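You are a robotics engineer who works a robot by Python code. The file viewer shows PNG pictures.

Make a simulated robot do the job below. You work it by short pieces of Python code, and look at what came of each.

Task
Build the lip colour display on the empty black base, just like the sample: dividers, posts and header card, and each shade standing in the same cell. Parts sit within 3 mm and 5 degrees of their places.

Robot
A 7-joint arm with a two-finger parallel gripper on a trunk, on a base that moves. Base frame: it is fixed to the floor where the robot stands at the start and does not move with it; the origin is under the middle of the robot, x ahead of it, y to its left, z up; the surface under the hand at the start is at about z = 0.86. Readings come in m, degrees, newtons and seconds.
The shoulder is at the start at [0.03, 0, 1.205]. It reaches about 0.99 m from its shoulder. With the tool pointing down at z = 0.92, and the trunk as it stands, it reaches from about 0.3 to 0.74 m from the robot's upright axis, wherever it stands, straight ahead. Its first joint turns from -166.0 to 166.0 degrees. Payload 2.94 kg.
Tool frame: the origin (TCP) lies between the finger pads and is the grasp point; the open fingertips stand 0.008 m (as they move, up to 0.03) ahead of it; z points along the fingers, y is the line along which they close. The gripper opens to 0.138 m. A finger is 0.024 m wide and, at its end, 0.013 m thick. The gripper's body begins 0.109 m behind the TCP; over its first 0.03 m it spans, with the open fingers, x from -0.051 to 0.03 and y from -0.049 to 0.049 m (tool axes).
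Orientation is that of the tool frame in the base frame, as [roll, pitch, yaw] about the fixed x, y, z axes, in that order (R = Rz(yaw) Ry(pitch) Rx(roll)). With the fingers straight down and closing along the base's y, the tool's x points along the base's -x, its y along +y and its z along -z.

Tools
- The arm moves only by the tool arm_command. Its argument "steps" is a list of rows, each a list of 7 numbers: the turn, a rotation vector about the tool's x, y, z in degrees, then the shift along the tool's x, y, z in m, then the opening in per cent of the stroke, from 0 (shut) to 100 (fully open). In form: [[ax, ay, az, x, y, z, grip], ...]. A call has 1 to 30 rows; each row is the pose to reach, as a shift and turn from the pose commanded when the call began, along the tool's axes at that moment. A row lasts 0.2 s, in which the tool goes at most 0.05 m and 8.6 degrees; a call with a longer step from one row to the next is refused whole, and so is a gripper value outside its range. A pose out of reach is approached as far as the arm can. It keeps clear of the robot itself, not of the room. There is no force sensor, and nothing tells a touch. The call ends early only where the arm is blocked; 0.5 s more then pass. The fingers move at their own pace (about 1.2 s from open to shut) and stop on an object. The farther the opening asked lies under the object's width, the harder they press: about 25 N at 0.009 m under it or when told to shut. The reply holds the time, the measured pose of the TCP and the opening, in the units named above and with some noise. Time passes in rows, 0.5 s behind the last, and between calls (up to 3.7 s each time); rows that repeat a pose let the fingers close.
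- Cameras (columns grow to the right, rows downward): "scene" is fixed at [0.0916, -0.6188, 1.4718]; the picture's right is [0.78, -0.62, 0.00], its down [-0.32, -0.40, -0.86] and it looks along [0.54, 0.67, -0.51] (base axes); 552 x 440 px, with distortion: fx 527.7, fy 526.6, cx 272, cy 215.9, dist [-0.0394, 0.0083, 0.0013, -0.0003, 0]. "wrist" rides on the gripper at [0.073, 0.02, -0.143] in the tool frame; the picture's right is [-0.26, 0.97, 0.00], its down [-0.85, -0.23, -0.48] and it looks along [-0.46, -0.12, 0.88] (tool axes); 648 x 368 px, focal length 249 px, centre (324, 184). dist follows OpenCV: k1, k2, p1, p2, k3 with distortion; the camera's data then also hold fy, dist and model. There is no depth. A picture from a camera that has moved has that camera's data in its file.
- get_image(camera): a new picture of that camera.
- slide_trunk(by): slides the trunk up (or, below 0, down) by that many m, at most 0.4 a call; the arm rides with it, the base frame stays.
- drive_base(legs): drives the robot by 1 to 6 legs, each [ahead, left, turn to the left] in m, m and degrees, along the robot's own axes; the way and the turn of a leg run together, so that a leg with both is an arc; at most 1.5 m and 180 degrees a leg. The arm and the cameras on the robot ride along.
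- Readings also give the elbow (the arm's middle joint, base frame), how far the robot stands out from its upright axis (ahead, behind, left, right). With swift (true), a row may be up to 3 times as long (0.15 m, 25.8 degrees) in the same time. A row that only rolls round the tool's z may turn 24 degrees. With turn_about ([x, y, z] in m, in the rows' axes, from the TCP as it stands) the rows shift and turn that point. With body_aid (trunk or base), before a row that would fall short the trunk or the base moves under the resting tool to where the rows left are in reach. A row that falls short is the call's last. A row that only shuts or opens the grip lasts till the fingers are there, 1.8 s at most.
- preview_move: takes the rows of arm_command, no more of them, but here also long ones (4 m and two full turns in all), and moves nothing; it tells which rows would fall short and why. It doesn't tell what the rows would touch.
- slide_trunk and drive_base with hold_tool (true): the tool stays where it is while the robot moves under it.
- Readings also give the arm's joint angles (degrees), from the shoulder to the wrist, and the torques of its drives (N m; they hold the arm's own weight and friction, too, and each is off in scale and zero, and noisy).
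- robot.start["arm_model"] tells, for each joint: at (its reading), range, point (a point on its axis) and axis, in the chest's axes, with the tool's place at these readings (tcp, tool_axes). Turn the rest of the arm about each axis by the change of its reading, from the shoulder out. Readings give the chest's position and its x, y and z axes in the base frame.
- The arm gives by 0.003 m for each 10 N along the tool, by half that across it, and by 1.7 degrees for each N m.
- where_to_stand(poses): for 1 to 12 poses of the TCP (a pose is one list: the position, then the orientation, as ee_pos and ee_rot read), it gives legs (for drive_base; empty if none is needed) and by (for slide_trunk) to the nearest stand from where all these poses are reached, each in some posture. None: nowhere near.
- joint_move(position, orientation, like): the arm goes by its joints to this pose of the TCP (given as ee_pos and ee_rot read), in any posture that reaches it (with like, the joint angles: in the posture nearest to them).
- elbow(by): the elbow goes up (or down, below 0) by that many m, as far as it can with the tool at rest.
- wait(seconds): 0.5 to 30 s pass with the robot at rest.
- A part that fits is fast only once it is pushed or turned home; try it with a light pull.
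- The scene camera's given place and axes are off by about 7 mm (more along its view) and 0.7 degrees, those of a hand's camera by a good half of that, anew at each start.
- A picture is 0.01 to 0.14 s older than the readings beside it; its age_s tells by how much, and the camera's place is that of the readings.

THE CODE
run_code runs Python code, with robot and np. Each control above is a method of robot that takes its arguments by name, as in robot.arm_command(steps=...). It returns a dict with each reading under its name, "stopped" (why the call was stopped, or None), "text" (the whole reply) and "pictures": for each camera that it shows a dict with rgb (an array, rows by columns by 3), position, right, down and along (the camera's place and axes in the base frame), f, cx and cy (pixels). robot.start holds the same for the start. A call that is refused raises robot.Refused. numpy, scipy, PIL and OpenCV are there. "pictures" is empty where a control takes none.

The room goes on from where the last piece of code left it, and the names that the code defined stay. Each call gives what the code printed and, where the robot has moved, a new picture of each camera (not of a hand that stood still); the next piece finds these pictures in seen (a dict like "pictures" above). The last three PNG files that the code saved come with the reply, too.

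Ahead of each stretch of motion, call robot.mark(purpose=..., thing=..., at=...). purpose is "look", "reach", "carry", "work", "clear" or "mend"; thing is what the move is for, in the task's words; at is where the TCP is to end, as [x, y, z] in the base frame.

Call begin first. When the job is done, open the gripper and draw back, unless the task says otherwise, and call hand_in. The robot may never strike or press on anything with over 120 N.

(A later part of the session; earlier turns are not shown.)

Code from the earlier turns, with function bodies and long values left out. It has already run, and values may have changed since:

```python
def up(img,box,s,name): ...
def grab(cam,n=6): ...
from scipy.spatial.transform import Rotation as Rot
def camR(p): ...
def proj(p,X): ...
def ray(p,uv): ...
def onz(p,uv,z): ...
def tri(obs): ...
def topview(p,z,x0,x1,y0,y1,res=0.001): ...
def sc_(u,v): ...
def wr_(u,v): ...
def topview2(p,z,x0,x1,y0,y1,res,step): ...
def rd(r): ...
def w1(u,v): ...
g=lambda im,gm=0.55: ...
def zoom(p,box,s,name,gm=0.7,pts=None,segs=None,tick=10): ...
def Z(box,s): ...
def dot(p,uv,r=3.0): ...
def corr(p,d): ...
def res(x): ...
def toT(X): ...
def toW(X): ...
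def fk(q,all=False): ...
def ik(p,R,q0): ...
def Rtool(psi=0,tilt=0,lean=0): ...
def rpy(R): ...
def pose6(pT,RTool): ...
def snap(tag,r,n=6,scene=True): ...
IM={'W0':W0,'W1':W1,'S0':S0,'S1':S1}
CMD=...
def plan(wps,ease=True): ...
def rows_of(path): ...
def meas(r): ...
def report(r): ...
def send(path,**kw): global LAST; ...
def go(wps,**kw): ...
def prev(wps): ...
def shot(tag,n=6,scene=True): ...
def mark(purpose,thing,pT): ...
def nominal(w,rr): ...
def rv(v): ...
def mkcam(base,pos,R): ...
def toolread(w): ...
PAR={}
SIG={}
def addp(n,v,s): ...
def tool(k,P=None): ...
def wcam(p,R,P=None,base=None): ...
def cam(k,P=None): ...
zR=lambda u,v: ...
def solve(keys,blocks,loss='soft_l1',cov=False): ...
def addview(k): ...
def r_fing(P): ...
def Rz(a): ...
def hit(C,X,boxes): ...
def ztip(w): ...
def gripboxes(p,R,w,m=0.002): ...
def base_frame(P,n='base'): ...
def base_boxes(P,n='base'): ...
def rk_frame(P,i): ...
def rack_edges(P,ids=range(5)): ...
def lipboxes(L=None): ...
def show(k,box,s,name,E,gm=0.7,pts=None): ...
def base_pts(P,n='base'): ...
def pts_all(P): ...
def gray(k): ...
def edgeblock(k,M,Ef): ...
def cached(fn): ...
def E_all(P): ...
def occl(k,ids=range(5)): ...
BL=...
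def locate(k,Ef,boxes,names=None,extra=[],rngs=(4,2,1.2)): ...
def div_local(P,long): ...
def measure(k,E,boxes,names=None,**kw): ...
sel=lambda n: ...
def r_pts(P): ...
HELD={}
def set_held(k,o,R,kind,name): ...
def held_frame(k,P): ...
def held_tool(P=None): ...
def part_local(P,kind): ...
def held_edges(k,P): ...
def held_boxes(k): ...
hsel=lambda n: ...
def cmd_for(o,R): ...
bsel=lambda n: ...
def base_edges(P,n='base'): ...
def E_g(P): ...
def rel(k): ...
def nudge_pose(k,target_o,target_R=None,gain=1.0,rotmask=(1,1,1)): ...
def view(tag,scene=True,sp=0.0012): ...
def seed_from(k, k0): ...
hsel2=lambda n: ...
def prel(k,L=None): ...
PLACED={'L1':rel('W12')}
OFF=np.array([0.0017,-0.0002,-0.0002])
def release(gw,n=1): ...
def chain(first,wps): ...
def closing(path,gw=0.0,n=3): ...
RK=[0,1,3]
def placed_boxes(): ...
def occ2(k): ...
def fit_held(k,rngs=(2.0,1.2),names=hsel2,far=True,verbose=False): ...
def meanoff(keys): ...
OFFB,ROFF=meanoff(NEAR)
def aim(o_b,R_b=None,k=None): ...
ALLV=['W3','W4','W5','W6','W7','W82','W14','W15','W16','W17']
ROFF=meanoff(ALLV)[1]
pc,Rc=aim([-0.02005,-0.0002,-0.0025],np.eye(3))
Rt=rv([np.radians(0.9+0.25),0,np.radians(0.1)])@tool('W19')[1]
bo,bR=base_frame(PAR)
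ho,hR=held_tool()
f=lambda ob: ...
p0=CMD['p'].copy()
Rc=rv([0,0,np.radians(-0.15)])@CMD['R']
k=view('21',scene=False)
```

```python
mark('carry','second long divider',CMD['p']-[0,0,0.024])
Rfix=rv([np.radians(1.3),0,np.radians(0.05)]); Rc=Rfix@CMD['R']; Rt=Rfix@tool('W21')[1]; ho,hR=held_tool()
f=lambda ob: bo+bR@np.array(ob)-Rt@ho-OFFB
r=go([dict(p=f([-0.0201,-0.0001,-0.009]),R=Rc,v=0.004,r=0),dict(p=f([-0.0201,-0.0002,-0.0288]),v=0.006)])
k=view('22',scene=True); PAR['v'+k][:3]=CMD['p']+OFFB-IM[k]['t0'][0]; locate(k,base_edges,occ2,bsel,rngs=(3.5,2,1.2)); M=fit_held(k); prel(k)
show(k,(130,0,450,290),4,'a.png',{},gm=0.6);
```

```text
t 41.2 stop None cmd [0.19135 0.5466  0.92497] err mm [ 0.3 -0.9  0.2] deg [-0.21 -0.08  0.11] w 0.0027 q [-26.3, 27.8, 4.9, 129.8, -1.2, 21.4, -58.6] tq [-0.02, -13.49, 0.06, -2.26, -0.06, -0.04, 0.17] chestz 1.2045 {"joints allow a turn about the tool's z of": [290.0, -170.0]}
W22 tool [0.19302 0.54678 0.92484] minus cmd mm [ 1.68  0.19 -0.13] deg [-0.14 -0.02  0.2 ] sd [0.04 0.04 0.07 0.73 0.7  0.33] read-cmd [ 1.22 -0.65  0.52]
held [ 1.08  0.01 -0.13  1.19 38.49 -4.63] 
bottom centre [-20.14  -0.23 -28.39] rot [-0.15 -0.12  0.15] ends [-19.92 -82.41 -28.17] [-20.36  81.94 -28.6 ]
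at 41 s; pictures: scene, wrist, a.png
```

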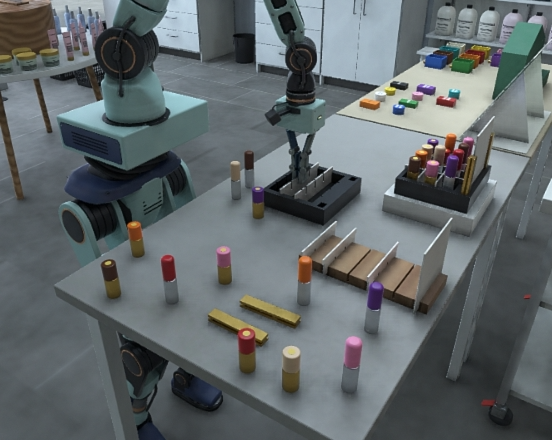

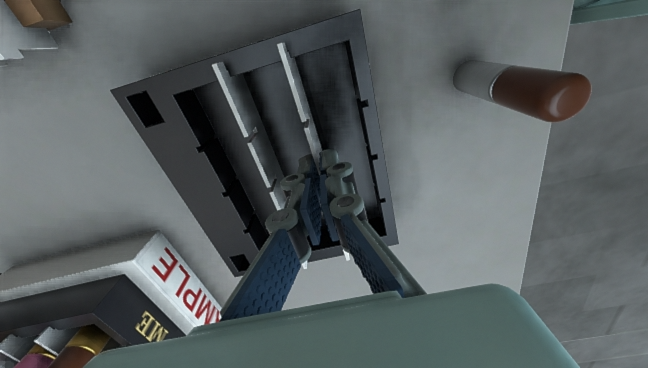

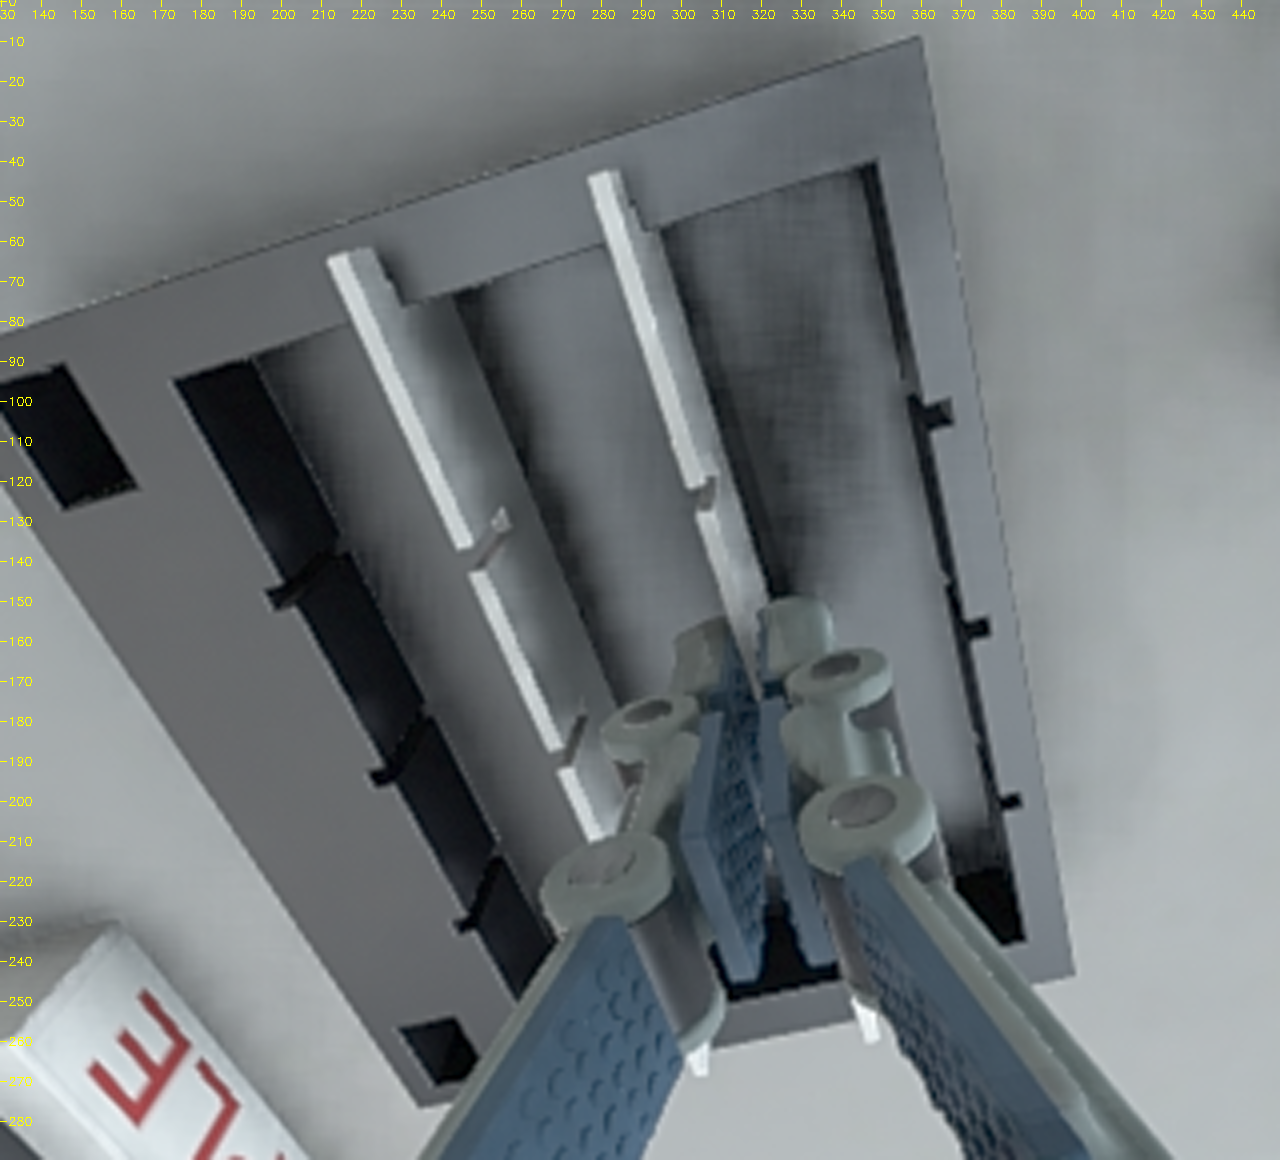

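```python
PLACED['L2']=rel('W22')
def onplane(c,uv,o,n): d=ray(c,uv); return c['position']+d*((o-c['position'])@n)/(d@n)
def darkspot(k,uv,r=4):
    G=gray(k); x0,y0=int(round(uv[0])),int(round(uv[1])); pa=G[y0-r:y0+r+1,x0-r:x0+r+1]; yy,xx=np.mgrid[y0-r:y0+r+1,x0-r:x0+r+1]
    a=np.clip(np.median(pa)*0.8-pa,0,None); return (a*xx).sum()/a.sum(),(a*yy).sum()/a.sum()
for i,uvs in[(1,[(500.5,90),(498,144)]),(0,[(571,70),(561.5,128)])]:
    o,R=rk_frame(PAR,i)
    for uv in uvs: print(i,R.T@(onplane(cam('W14'),darkspot('W14',uv),o+R@[0.0015,0,0],R[:,0])-o)*1000)
def base_shift(k):
    kk='W'+k[1:]; old=PAR['base'].copy(); oldS=SIG['base']; addp('base',old,[0.005,0.005,1e-5,0.05])
    M=measure(k,base_edges(PAR),occ2(k) ,names=lambda n:n[5] in'otv',rng=1.5); b=edgeblock(k,M,base_edges); solve(['base'],[b]); d=PAR['base']-old
    PAR['base']=old; SIG['base']=oldS; return np.round(d*1000,2)
_hb=held_boxes
def held_boxes(k): return _hb('W'+k[1:])
print('base shift in scene camera',base_shift('S22'),'(reference',base_shift('S14'),')')
mark('clear','second long divider',CMD['p']+[0,0,0.04])
p0=CMD['p'].copy(); HELD.clear()
o,R=rk_frame(PAR,0); tg=np.array([o[0],o[1],0.917])-OFF
send(chain(release(0.014,2),[dict(p=p0+[0,0,0.03],v=0.02)]))
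mark('reach','first short divider',tg)
r=go([dict(p=p0+[0.01,-0.01,0.055],r=0.02),dict(p=[tg[0],tg[1],0.972],R=Rtool(89.6),r=0.025),dict(p=tg,v=0.022)])
k=view('23'); PAR['v'+k][:3]=CMD['p']+OFF-IM[k]['t0'][0]
rsel=lambda n:(bsel(n) or (n[:2]=='rk' and int(n[2]) in RK and sel(n)))
locate(k,E_g,occ2,rsel); print(BL[k](PAR,True))
show(k,(100,0,600,310),3.1,'a.png',rack_edges(PAR,RK));
```

```text
1 [  1.5     -20.55858  18.1956 ]
1 [ 1.5     19.83873 17.97585]
0 [  1.5    -20.4166  17.9504]
0 [ 1.5     19.67928 17.86382]
base shift in scene camera [-0.01 -0.25  0.    0.69] (reference [-0.01 -0.16 -0.    0.07] )
t 42.8 stop None cmd [0.19135 0.5466  0.95497] err mm [ 0.2 -0.2  0.5] deg [-0.11  0.02  0.01] w 0.014 q [-25.7, 23.2, 5.6, 129.8, -0.9, 26.1, -58.7] tq [0.43, -11.98, 0.37, -3.18, 0.07, 0.03, 0.12] chestz 1.2044 {"joints allow a turn about the tool's z of": [290.0, -170.0]}
t 45.1 stop None cmd [0.35266 0.35973 0.9172 ] err mm [ 1.4 -0.4  0.6] deg [-0.2 -0.1  0. ] w 0.014 q [-0.5, 39.0, 0.8, 107.7, -1.2, 33.2, -87.5] tq [-0.02, -16.65, -0.23, -3.74, -0.1, -0.09, 0.22] chestz 1.204 {"joints allow a turn about the tool's z of": [310.0, -130.0]}
W23 tool [0.35447 0.35928 0.91688] minus cmd mm [ 1.81 -0.45 -0.32] deg [-0.25  0.04 -0.02] sd [0.03 0.04 0.04 0.65 0.3  0.21] read-cmd [ 0.78  0.41 -1.39]
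{'base:iF': (0.02, 2), 'base:oF': (0.01, 8), 'base:oR': (-0.0, 12), 'rk0:botf': (-0.05, 6), 'rk0:capR': (0.03, 2), 'rk0:capefR': (0.11, 6), 'rk0:endfR': (0.1, 2), 'rk0:topb': (0.05, 40), 'rk0:topf': (0.02, 25), 'rk1:botf': (-0.18, 5), 'rk1:capR': (0.11, 2), 'rk1:capefR': (-0.06, 6), 'rk1:topb': (0.02, 33), 'rk1:topf': (-0.02, 32), 'rk3:botf': (-0.13, 5), 'rk3:capR': (-0.02, 2), 'rk3:capefR': (0.07, 5), 'rk3:earbR': (0.12, 3), 'rk3:earfR': (-0.04, 3), 'rk3:endbR': (0.08, 8), 'rk3:endfL': (0.01, 8), 'rk3:endfR': (-0.25, 9), 'rk3:topb': (-0.0, 64), 'rk3:topf': (0.05, 62)}
at 45 s; pictures: scene, wrist, a.png
```

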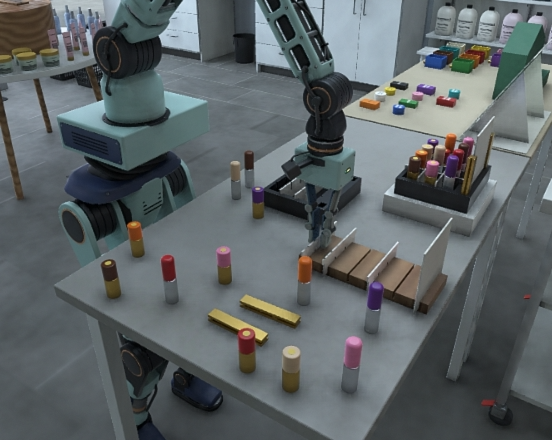

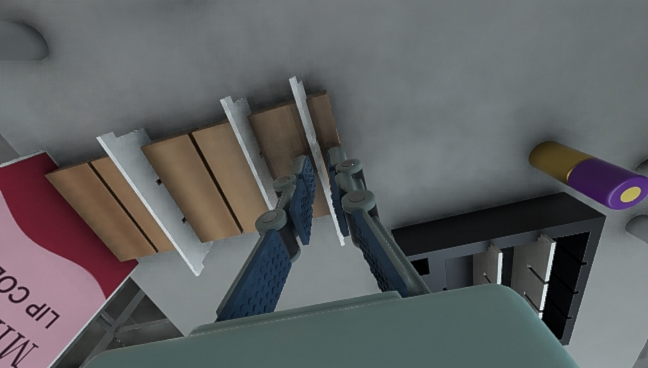

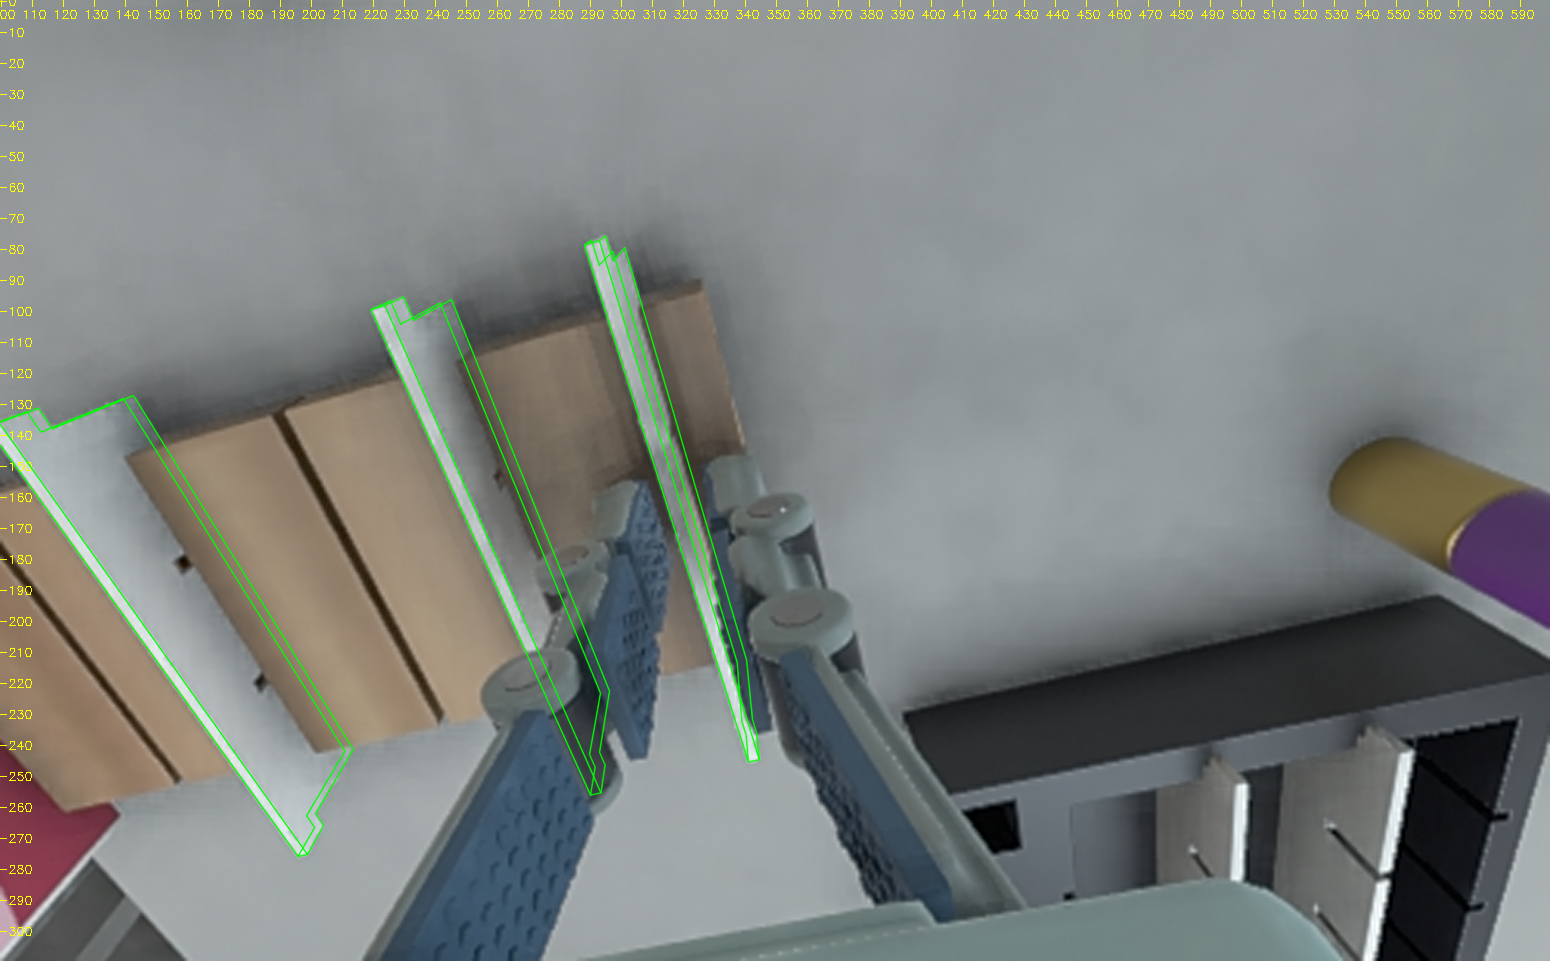

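```python
R_PAD=np.array([[0,-1,0],[-1,0,0],[0,0,-1.]])
def grip_div(k,i):
    set_held(k,*rk_frame(PAR,i),'short','rk%d'%i); RK.remove(i)
    pitch=Rot.from_matrix(HELD['R']@R_PAD.T).as_rotvec()[1]
    HELD['o'][1]=0.0001; HELD['R']=rv([0.0005,0,-0.0008])@rv([0,pitch,0])@R_PAD
    SIG['held'][1][:]=[0.0003,0.0008,0.0004,0.005,0.003,0.003]; print(held_tool())
    send(closing([(CMD['p'].copy(),CMD['R'],0.006)]))
RS=Rz(-np.pi/2)
def prelS(k):
    o,R=rel(k); L=PAR['ddim'][2]-PAR['ddim'][4]
    print('bottom centre',np.round(o*1000,2),'rot',np.round(Rot.from_matrix(R@RS.T).as_rotvec(degrees=True),2),'ends',np.round((o+R@[0,-L,0])*1000,2),np.round((o+R@[0,L,0])*1000,2))
def check(tag,scene=False,far=False,pr=None,rngs=(3.5,2,1.2),fit=True):
    k=view(tag,scene=scene); PAR['v'+k][:3]=CMD['p']+OFFB-IM[k]['t0'][0]; locate(k,base_edges,occ2,bsel,rngs=rngs)
    if fit: fit_held(k,far=far)
    (pr or prelS)(k); return k
locate('W23',E_g,occ2,rsel,extra=['rk0'],rngs=(1.2,))
grip_div('W23',0)
pt,Rt=aim([0,0.040,0.0145],RS); print(pt,Rot.from_matrix(Rt@Rtool(0).T).as_rotvec(degrees=True))
mark('carry','first short divider',pt-[0,0,0.043])
p0=CMD['p'].copy()
r=go([dict(p=p0+[0,0,0.028],v=0.014,r=0),dict(p=p0+[-0.002,0,0.075],v=0.03,r=0.02),dict(p=pt+[0,0,0.024],R=Rt,r=0.015),dict(p=pt,v=0.012)])
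k=check('24',scene=True)
E=base_edges(PAR); E.update(held_edges(k,PAR))
show(k,(130,0,450,290),4,'a.png',E,gm=0.6); show(k,(230,40,370,180),8,'b.png',{},gm=0.8);
```

```text
W23 tool [0.35442 0.3593  0.91691] minus cmd mm [ 1.77 -0.43 -0.29] deg [-0.26  0.03 -0.03] sd [0.05 0.04 0.05 0.69 0.32 0.23] read-cmd [ 0.78  0.41 -1.39]
(array([-0.00053,  0.0001 ,  0.05312]), array([[-0.0008 , -0.99999,  0.00451],
       [-1.     ,  0.0008 ,  0.0005 ],
       [-0.0005 , -0.00451, -0.99999]]))
t 46.2 stop None cmd [0.35266 0.35973 0.9172 ] err mm [ 1.4 -0.4  0.5] deg [-0.2 -0.2  0. ] w 0.0028 q [-0.6, 39.0, 0.8, 107.8, -1.2, 33.2, -87.5] tq [0.15, -16.82, -0.11, -3.38, 0.01, 0.02, 0.19] chestz 1.204 {"joints allow a turn about the tool's z of": [310.0, -130.0]}
[0.21108 0.58892 0.96829] [0.01917 0.22163 0.1387 ]
t 50.3 stop None cmd [0.21108 0.58892 0.96829] err mm [1.3 0.4 0.7] deg [0.38 0.08 0.36] w 0.0028 q [-48.4, 26.6, -15.4, 120.8, 13.0, 34.2, 23.3] tq [-0.25, -14.24, -1.41, -3.29, -0.06, 0.07, 0.21] chestz 1.2045 {"joints allow a turn about the tool's z of": [190.0, -260.0]}
W24 tool [0.21328 0.58808 0.96831] minus cmd mm [ 2.2  -0.84  0.02] deg [0.35 0.29 0.27] sd [0.07 0.08 0.12 0.86 0.8  0.4 ] read-cmd [ 2.52 -1.03  1.23]
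held [ 0.7  -0.29  0.04  0.85 -3.14  1.69] 
bottom centre [-0.3  39.04 15.03] rot [0.29 0.07 0.13] ends [-62.4   38.9   15.11] [61.81 39.19 14.96]
at 50 s; pictures: scene, wrist, a.png, b.png
```

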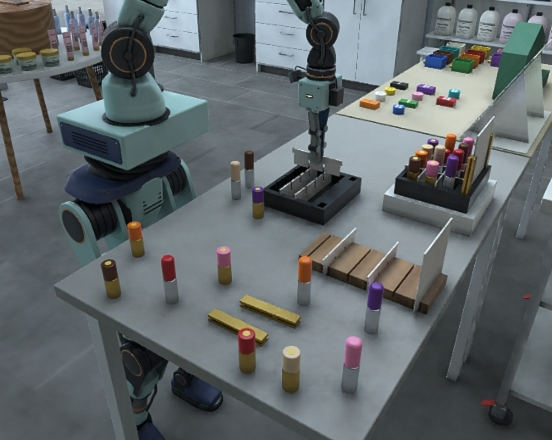

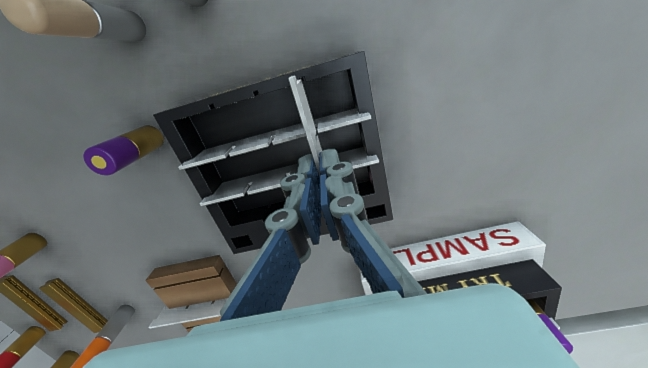

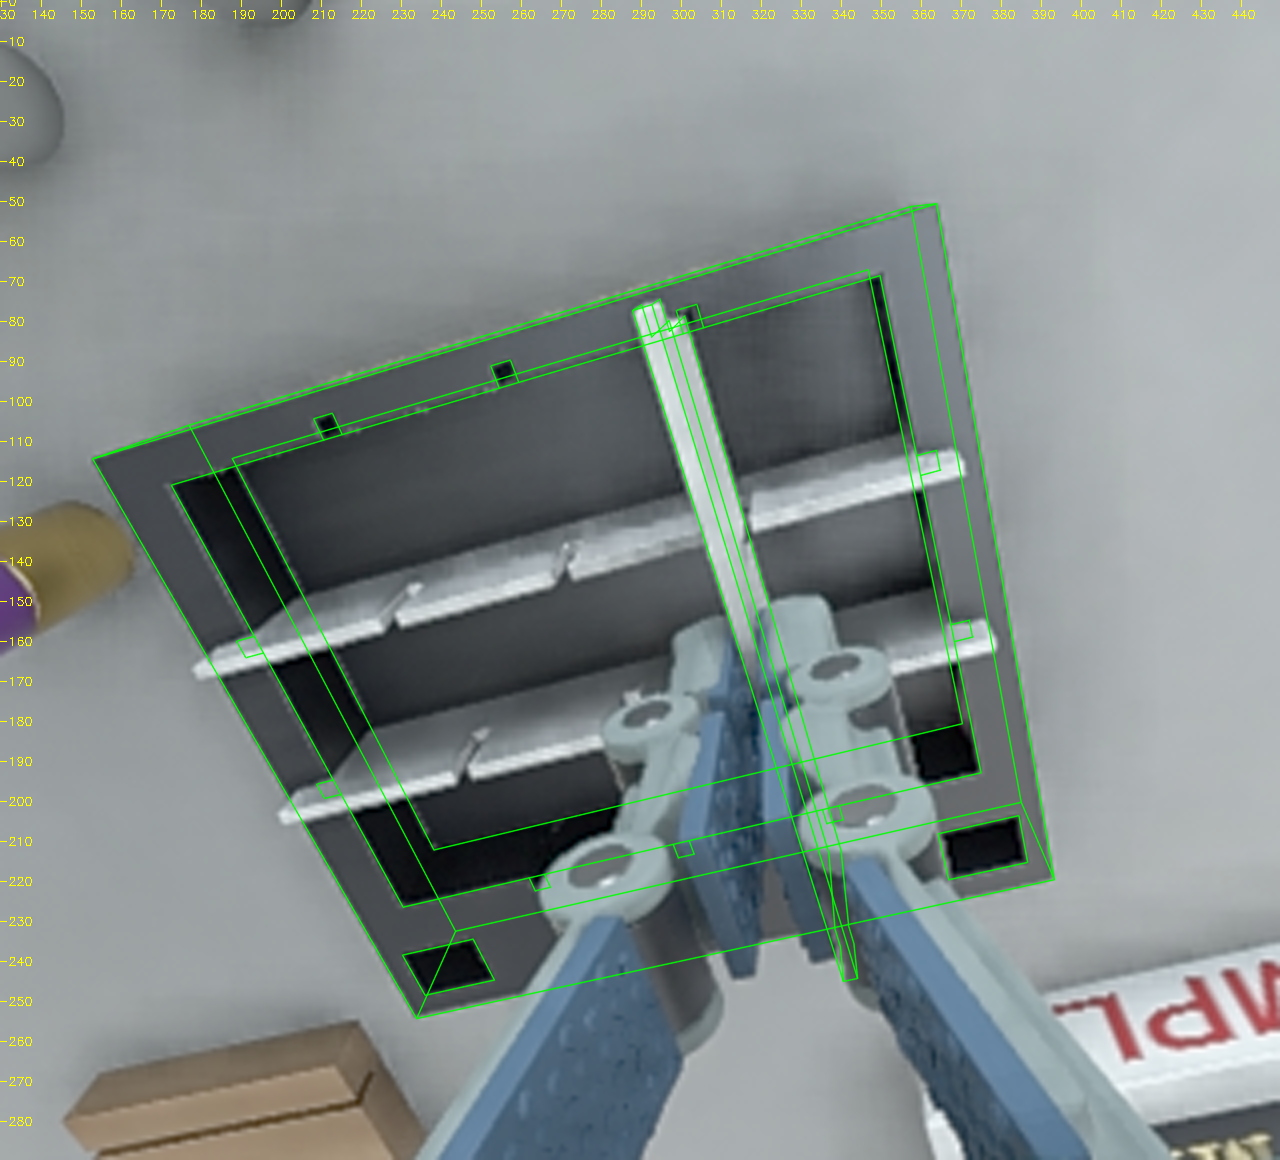

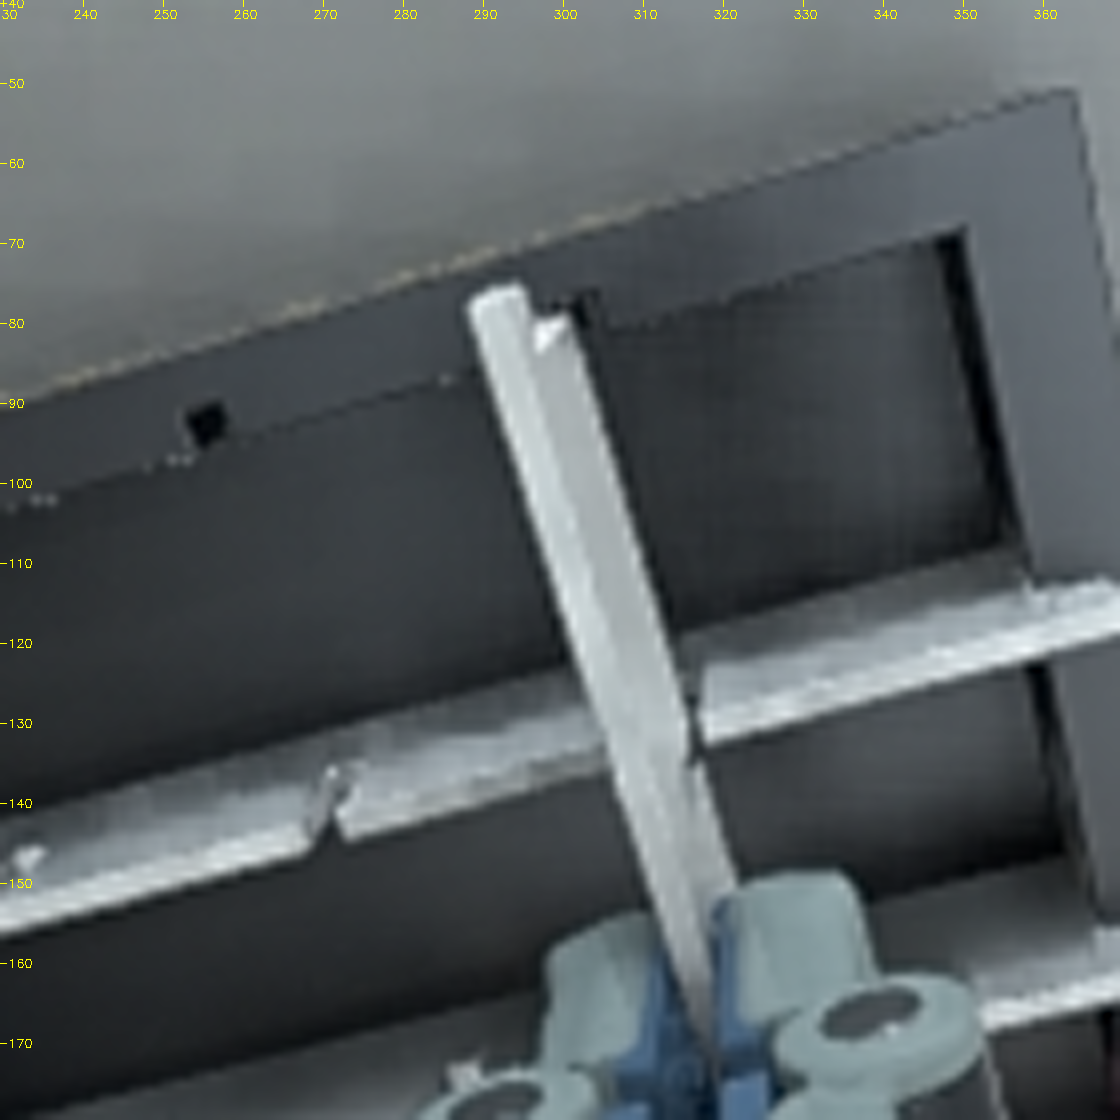

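```python
def placed_frame(P,n):
    o,R=PLACED[n]; d=P['pl'+n]; bo,bR=base_frame(P); return bo+bR@(o+d[:3]),bR@rv(d[3:])@R
def placed_edges(P,ns=None):
    E={}
    for n in ns or PLACED:
        o,R=placed_frame(P,n)
        for e,(a,b) in part_local(P,{'L':'long','S':'short','P':'post','C':'card'}[n[0]])[0].items(): E[n+':'+e]=(o+R@np.array(a),o+R@np.array(b))
    return E
def fit_placed(n,ks,names,rngs=(2,1.2),sig=[0.0008,0.0008,0.0008,0.002,0.02,0.006]):
    addp('pl'+n,np.zeros(6),sig)
    for rg in rngs:
        bs=[]
        for k in ks:
            keep=PLACED[n]; o,R=placed_frame(PAR,n); del PLACED[n]; B=occ2(k); PLACED[n]=keep
            B+=[(o,R,lo,hi) for lo,hi in part_local(PAR,{'L':'long','S':'short','P':'post','C':'card'}[n[0]])[1]]
            bs.append(edgeblock(k,measure(k,placed_edges(PAR,[n]),B,names=names,rng=rg),lambda P:placed_edges(P,[n])))
        sd=solve(['pl'+n],bs,loss='cauchy')
    o,R=placed_frame(PAR,n); bo,bR=base_frame(PAR); PLACED[n]=(bR.T@(o-bo),bR.T@R); print(n,np.round(PAR['pl'+n]*1000,2),'sd',np.round(sd['pl'+n]*1000,2)); res=[b(PAR,True) for b in bs] if False else None
    PAR['pl'+n][:]=0
for n in('L1','L2'):
    fit_placed(n,['W24'],lambda e:e.split(':')[1] in('topb','capR','capL') or 'caps' in e)
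    o,R=PLACED[n]; print('  top at b=40:',(o+R@[0,0.04,0.0403])*1000,'b=-40',(o+R@[0,-0.04,0.0403])*1000)
M=fit_held('W24',far=False,verbose=True)
E=placed_edges(PAR); E.update(held_edges('W24',PAR))
show('W24',(280,65,330,145),16,'a.png',E,gm=1.0,pts=[m[2] for m in M]); show('W23',(280,65,330,145),16,'b.png',rack_edges(PAR,[0]),gm=1.0);
```

```text
L1 [ 0.04 -0.    0.02  0.18  0.78 -3.43] sd [ 0.59  0.8   0.76  1.98 14.93  1.5 ]
  top at b=40: [19.82682 39.59862 11.63163] b=-40 [ 19.68662 -40.40103  11.8221 ]
L2 [ 0.07 -0.66 -0.35  0.93  1.92 -3.09] sd [ 0.57  0.1   0.21  1.74 14.18  1.26]
  top at b=40: [-20.0608   39.17349  11.49928] b=-40 [-20.09594 -40.82638  11.63803]
held [ 0.7  -0.29  0.03  0.85 -3.14  1.69] {'held:botf': (-0.0, 24), 'held:capR': (-0.18, 2), 'held:capefR': (0.08, 4), 'held:topb': (-0.03, 27)}
at 50 s; pictures: a.png, b.png
```

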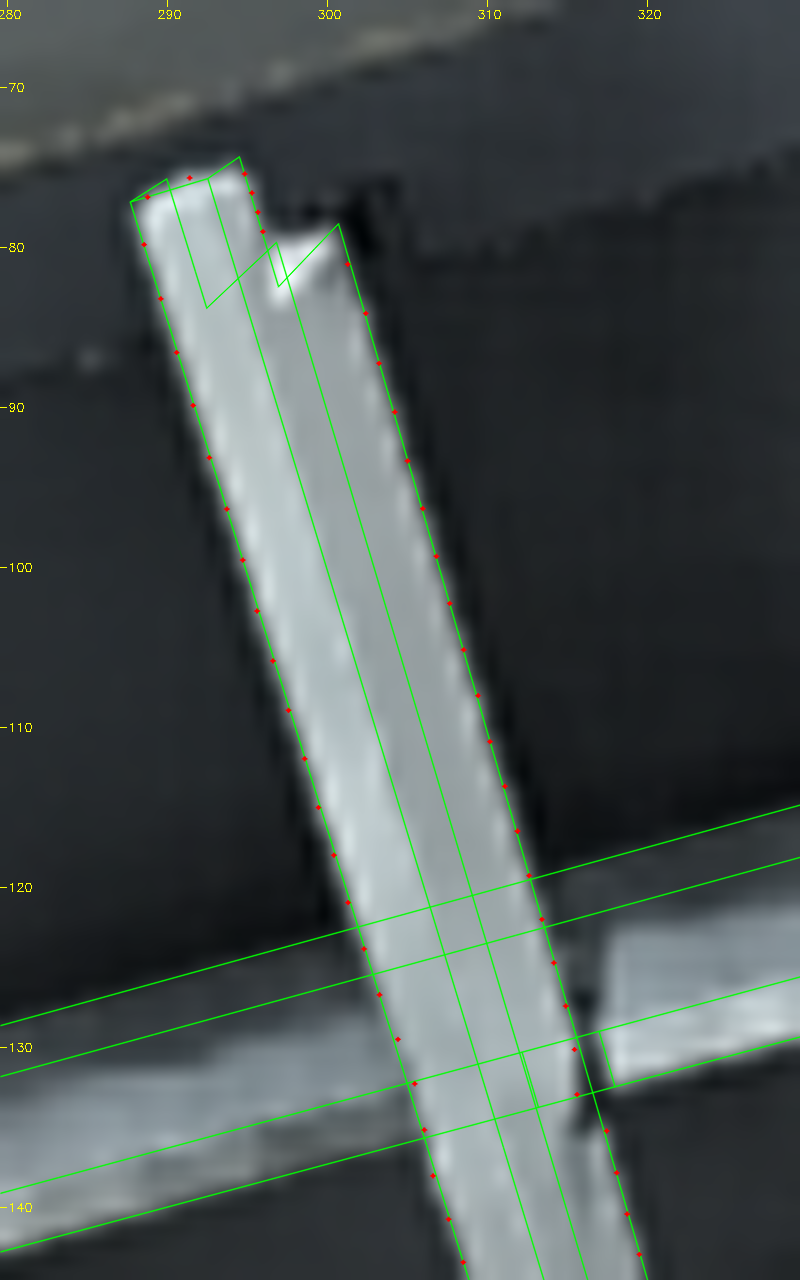

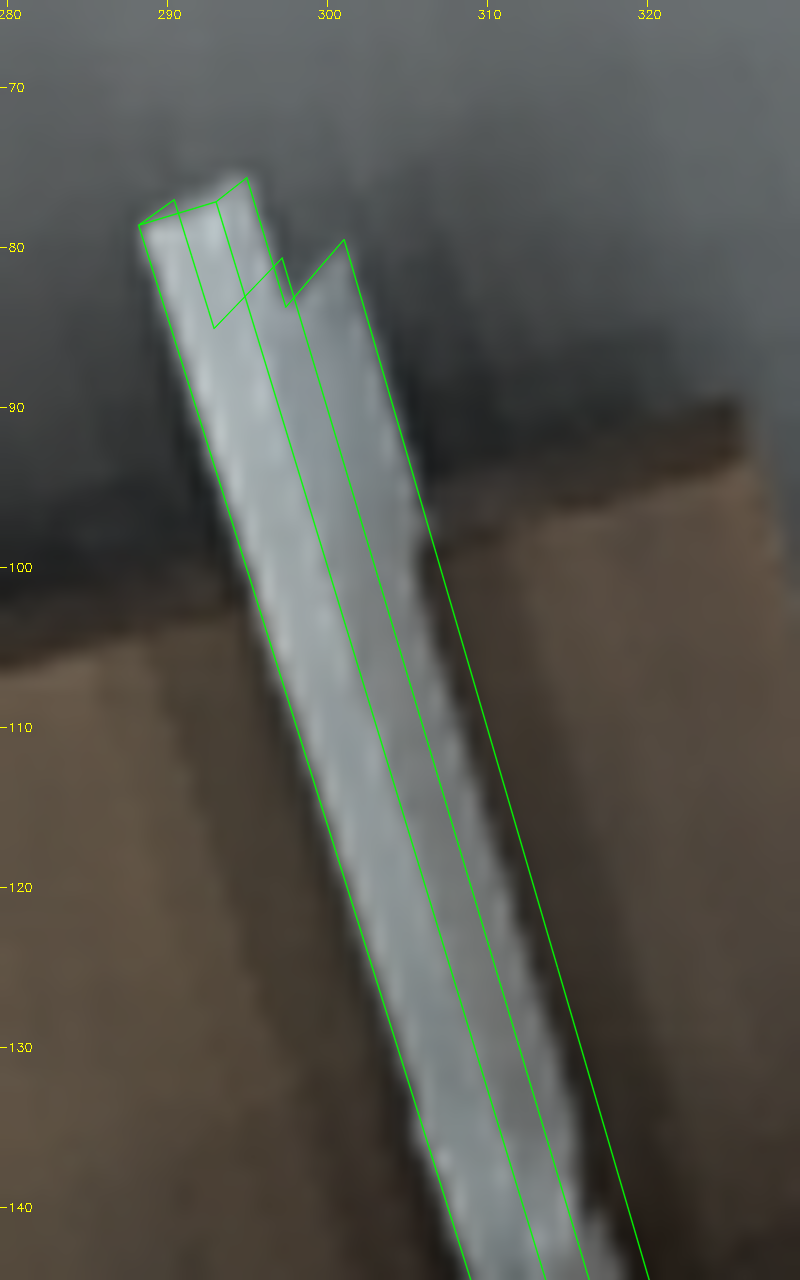

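```python
NV=[24]
def nxt(): NV[0]+=1; return str(NV[0])
def down(k,ob,v=0.004,pre=None):
    """lower the held part to ob (base frame), keeping the turn; lateral correction first"""
    p,_=aim(ob,None,k); wp=[]
    d=p-CMD['p']
    if d[2]<-0.002: wp.append(dict(p=CMD['p']+[d[0],d[1],-0.0012 if pre is None else -pre],v=v,r=0))
    wp.append(dict(p=p,v=v))
    path=[(wp[0]['p'],CMD['R'],CMD['g'])]
    if len(wp)>1:
        n=int(np.ceil((wp[0]['p'][2]-p[2])/v)); path+=[(wp[0]['p']+(p-wp[0]['p'])*(i+1)/n,CMD['R'],CMD['g']) for i in range(n)]
    return send(path)
def depth(k): return rel(k)[0][2]
OFFB=np.array([0.00165,-0.0001,-0.0004])
down('W24',[-0.0001,0.0397,0.0085]); k=check(nxt())
if depth(k)<0.0098:
    down(k,[-0.0001,0.0397,-0.003]); k=check(nxt())
```

```text
t 51.1 stop None cmd [0.21182 0.58883 0.96217] err mm [ 0.4 -1.6 -1.6] deg [-0.02 -0.02 -0.14] w 0.0028 q [-48.6, 27.6, -15.3, 120.9, 13.1, 33.2, 23.7] tq [0.48, -14.21, -1.03, -3.22, 0.08, -0.05, 0.14] chestz 1.2045 {"joints allow a turn about the tool's z of": [190.0, -260.0]}
W25 tool [0.21343 0.58811 0.96214] minus cmd mm [ 1.61 -0.72 -0.03] deg [ 0.1   0.21 -0.11] sd [0.07 0.07 0.11 0.83 0.8  0.38] read-cmd [ 1.35 -1.31 -0.32]
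held [ 0.77 -0.22  0.04 -0.37 -3.37  1.27] 
bottom centre [-0.14 38.92  8.86] rot [ 0.11 -0.02 -0.22] ends [-62.25  39.16   8.84] [61.97 38.68  8.89]
t 52.2 stop None cmd [0.21182 0.58899 0.95068] err mm [ 0.7  0.6 -0.4] deg [-0.02 -0.02 -0.14] w 0.0028 q [-48.0, 29.2, -14.6, 120.8, 13.8, 31.7, 23.2] tq [0.34, -14.59, -1.14, -3.24, 0.05, 0.0, 0.19] chestz 1.2044 {"joints allow a turn about the tool's z of": [190.0, -260.0]}
W26 tool [0.21364 0.58896 0.95095] minus cmd mm [ 1.82 -0.03  0.27] deg [ 0.05  0.23 -0.03] sd [0.06 0.06 0.11 0.82 0.79 0.36] read-cmd [ 2.65 -0.01  0.33]
held [ 0.77 -0.22  0.01 -0.61 -3.36  1.76] 
bottom centre [ 0.05 39.72 -2.31] rot [ 0.07  0.   -0.17] ends [-62.05  39.9   -2.3 ] [62.16 39.53 -2.31]
at 52 s; pictures: scene, wrist
```

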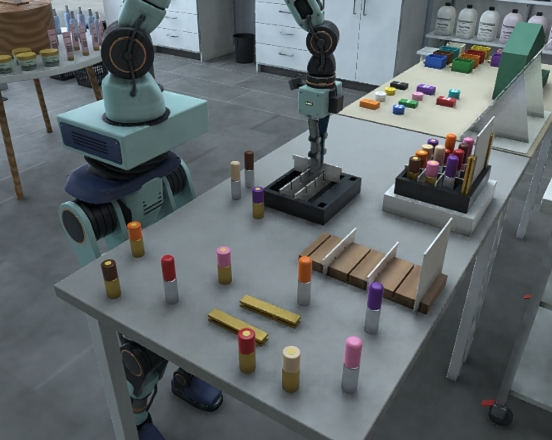

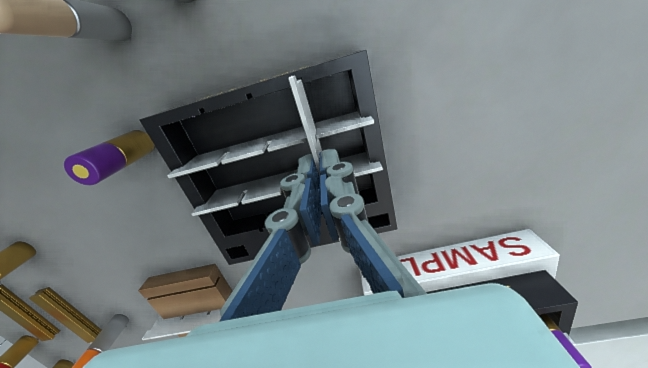

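```python
down(k,[-0.0001,0.0393,-0.0125]); k=check(nxt())
if depth(k)<-0.0112:
    down(k,[-0.0001,0.0395,-0.0290],v=0.006); k=check(nxt(),scene=True)
show(k,(130,0,450,290),4,'a.png',{},gm=0.7);
```

```text
t 53.3 stop None cmd [0.21184 0.58864 0.94115] err mm [ 0.7 -0.2 -0.5] deg [ 0.18 -0.02  0.16] w 0.0028 q [-47.1, 30.4, -13.8, 121.0, 14.5, 30.2, 22.3] tq [1.19, -14.42, -1.94, -2.2, -0.24, 0.11, 0.27] chestz 1.2045 {"joints allow a turn about the tool's z of": [190.0, -260.0]}
W27 tool [0.21388 0.58823 0.94085] minus cmd mm [ 2.03 -0.41 -0.3 ] deg [0.19 0.21 0.02] sd [0.05 0.06 0.1  0.82 0.78 0.37] read-cmd [ 2.41 -0.79 -0.52]
held [ 0.69 -0.15 -0.02 -3.96 -2.9   1.31] 
bottom centre [  0.39  39.18 -12.37] rot [ 0.41  0.   -0.09] ends [-61.71  39.29 -12.37] [ 62.5   39.08 -12.37]
t 54.4 stop None cmd [0.21173 0.58865 0.92462] err mm [ 0.9 -0.1 -0.1] deg [ 0.08 -0.02  0.06] w 0.0028 q [-46.5, 32.6, -12.9, 121.0, 15.2, 28.1, 21.8] tq [1.0, -14.88, -1.4, -2.39, -0.01, 0.05, 0.2] chestz 1.2045 {"joints allow a turn about the tool's z of": [190.0, -260.0]}
W28 tool [0.21335 0.58837 0.92482] minus cmd mm [ 1.61 -0.27  0.2 ] deg [ 0.05  0.25 -0.03] sd [0.04 0.04 0.09 0.76 0.77 0.35] read-cmd [ 3.18  0.04 -0.25]
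held [ 0.66 -0.1  -0.01 -5.43 -2.65 -0.04] 
bottom centre [ -0.16  39.25 -28.41] rot [ 0.35  0.06 -0.07] ends [-62.26  39.33 -28.34] [ 61.95  39.18 -28.48]
at 54 s; pictures: scene, wrist, a.png
```

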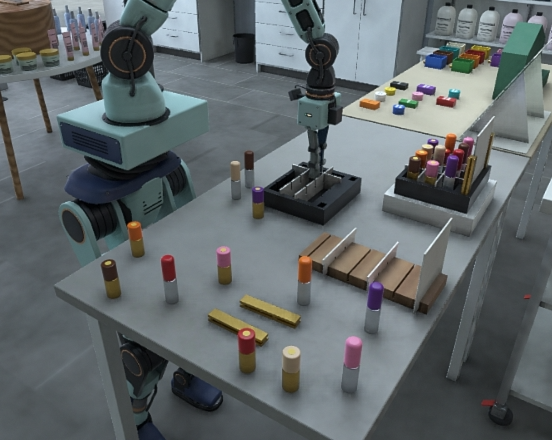

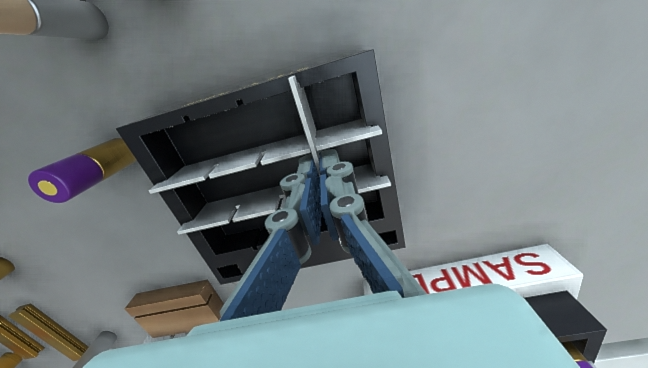

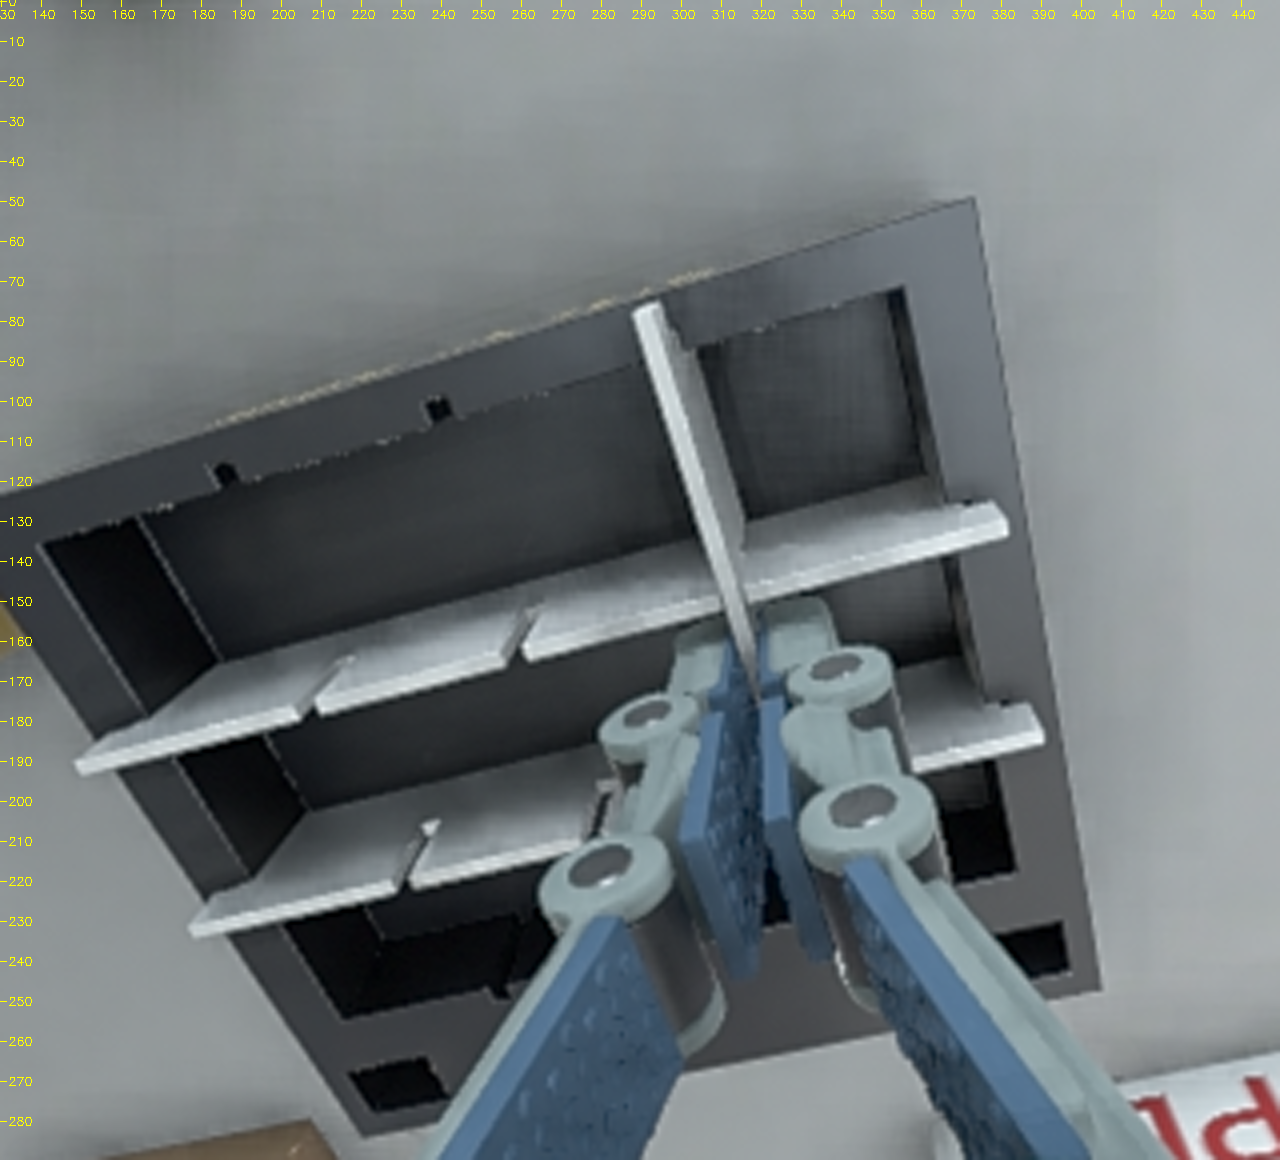

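```python
PLACED['S1']=rel(k)
for n in('L1','L2'):
    fit_placed(n,[k],lambda e:e.split(':')[1] in('topb','capR','capL') or 'caps' in e)
    o,R=PLACED[n]; print('  top at b=0:',(o+R@[0,0.0,0.0403])*1000,'b=-40',(o+R@[0,-0.04,0.0403])*1000)
def to_rack(i,prevname,name):
    mark('clear',prevname,CMD['p']+[0,0,0.03])
    p0=CMD['p'].copy(); HELD.clear()
    o,R=rk_frame(PAR,i); tg=np.array([o[0],o[1],0.917])-OFF
    send(chain(release(0.014,2),[dict(p=p0+[0,0,0.03],v=0.02)]))
    mark('reach',name,tg)
    go([dict(p=p0+[0.01,-0.01,0.055],r=0.02),dict(p=[tg[0],tg[1],0.968],R=Rtool(89.6),r=0.025),dict(p=tg,v=0.022)])
    k=view(nxt()); PAR['v'+k][:3]=CMD['p']+OFF-IM[k]['t0'][0]
    locate(k,E_g,occ2,rsel); return k
k=to_rack(1,'first short divider','second short divider'); print(BL[k](PAR,True))
show(k,(100,0,600,310),3.1,'a.png',rack_edges(PAR,RK));
```

```text
L1 [ 0.21 -0.34 -0.37  1.08  5.03 -5.2 ] sd [ 0.56  0.1   0.18  1.8  14.34  1.59]
  top at b=0: [20.1668  -0.7891  11.35216] b=-40 [ 19.88915 -40.7881   11.40511]
L2 [ 0.05  0.09 -0.03  0.54  1.61 -3.96] sd [ 0.56  0.09  0.15  1.56 14.14  1.13]
  top at b=0: [-19.9597   -0.75548  11.53516] b=-40 [-20.13545 -40.75506  11.58323]
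t 56.0 stop None cmd [0.21173 0.58865 0.95462] err mm [ 1.  -0.3  1. ] deg [ 0.18 -0.02  0.06] w 0.0139 q [-47.9, 28.5, -14.5, 120.9, 13.4, 32.1, 23.4] tq [-0.06, -13.56, -1.51, -3.69, -0.08, 0.11, 0.21] chestz 1.2044 {"joints allow a turn about the tool's z of": [190.0, -260.0]}
t 59.4 stop None cmd [0.39784 0.35936 0.9172 ] err mm [ 1.1  0.4 -0.5] deg [0.  0.1 0.2] w 0.0139 q [3.0, 44.0, 5.2, 97.5, -5.9, 38.7, -84.3] tq [-0.15, -18.65, 0.17, -3.99, -0.1, -0.08, 0.23] chestz 1.2045 {"joints allow a turn about the tool's z of": [310.0, -130.0]}
W29 tool [0.39959 0.35894 0.91744] minus cmd mm [ 1.75 -0.42  0.24] deg [-0.05 -0.02  0.07] sd [0.03 0.04 0.05 0.66 0.41 0.16] read-cmd [ 1.95  0.48 -0.47]
{'base:capga-1-11': (0.04, 2), 'base:capgb-1-1-1': (-0.28, 3), 'base:capgb-1-11': (-0.07, 3), 'base:capgb-1-1e': (-0.31, 2), 'base:iF': (0.01, 12), 'base:oF': (0.05, 5), 'base:oR': (-0.09, 30), 'base:tB': (0.0, 3), 'base:vBR': (0.12, 8), 'base:vFR': (-0.06, 12), 'rk1:botf': (0.03, 6), 'rk1:capR': (-0.04, 2), 'rk1:capefR': (0.06, 6), 'rk1:topb': (0.05, 40), 'rk1:topf': (0.05, 29), 'rk3:botf': (-0.08, 6), 'rk3:capR': (-0.04, 2), 'rk3:capefR': (0.09, 5), 'rk3:earbR': (0.14, 2), 'rk3:earfR': (-0.26, 2), 'rk3:endbR': (0.41, 6), 'rk3:endfR': (-0.22, 6), 'rk3:topb': (-0.06, 50), 'rk3:topf': (-0.01, 49)}
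at 59 s; pictures: scene, wrist, a.png
```

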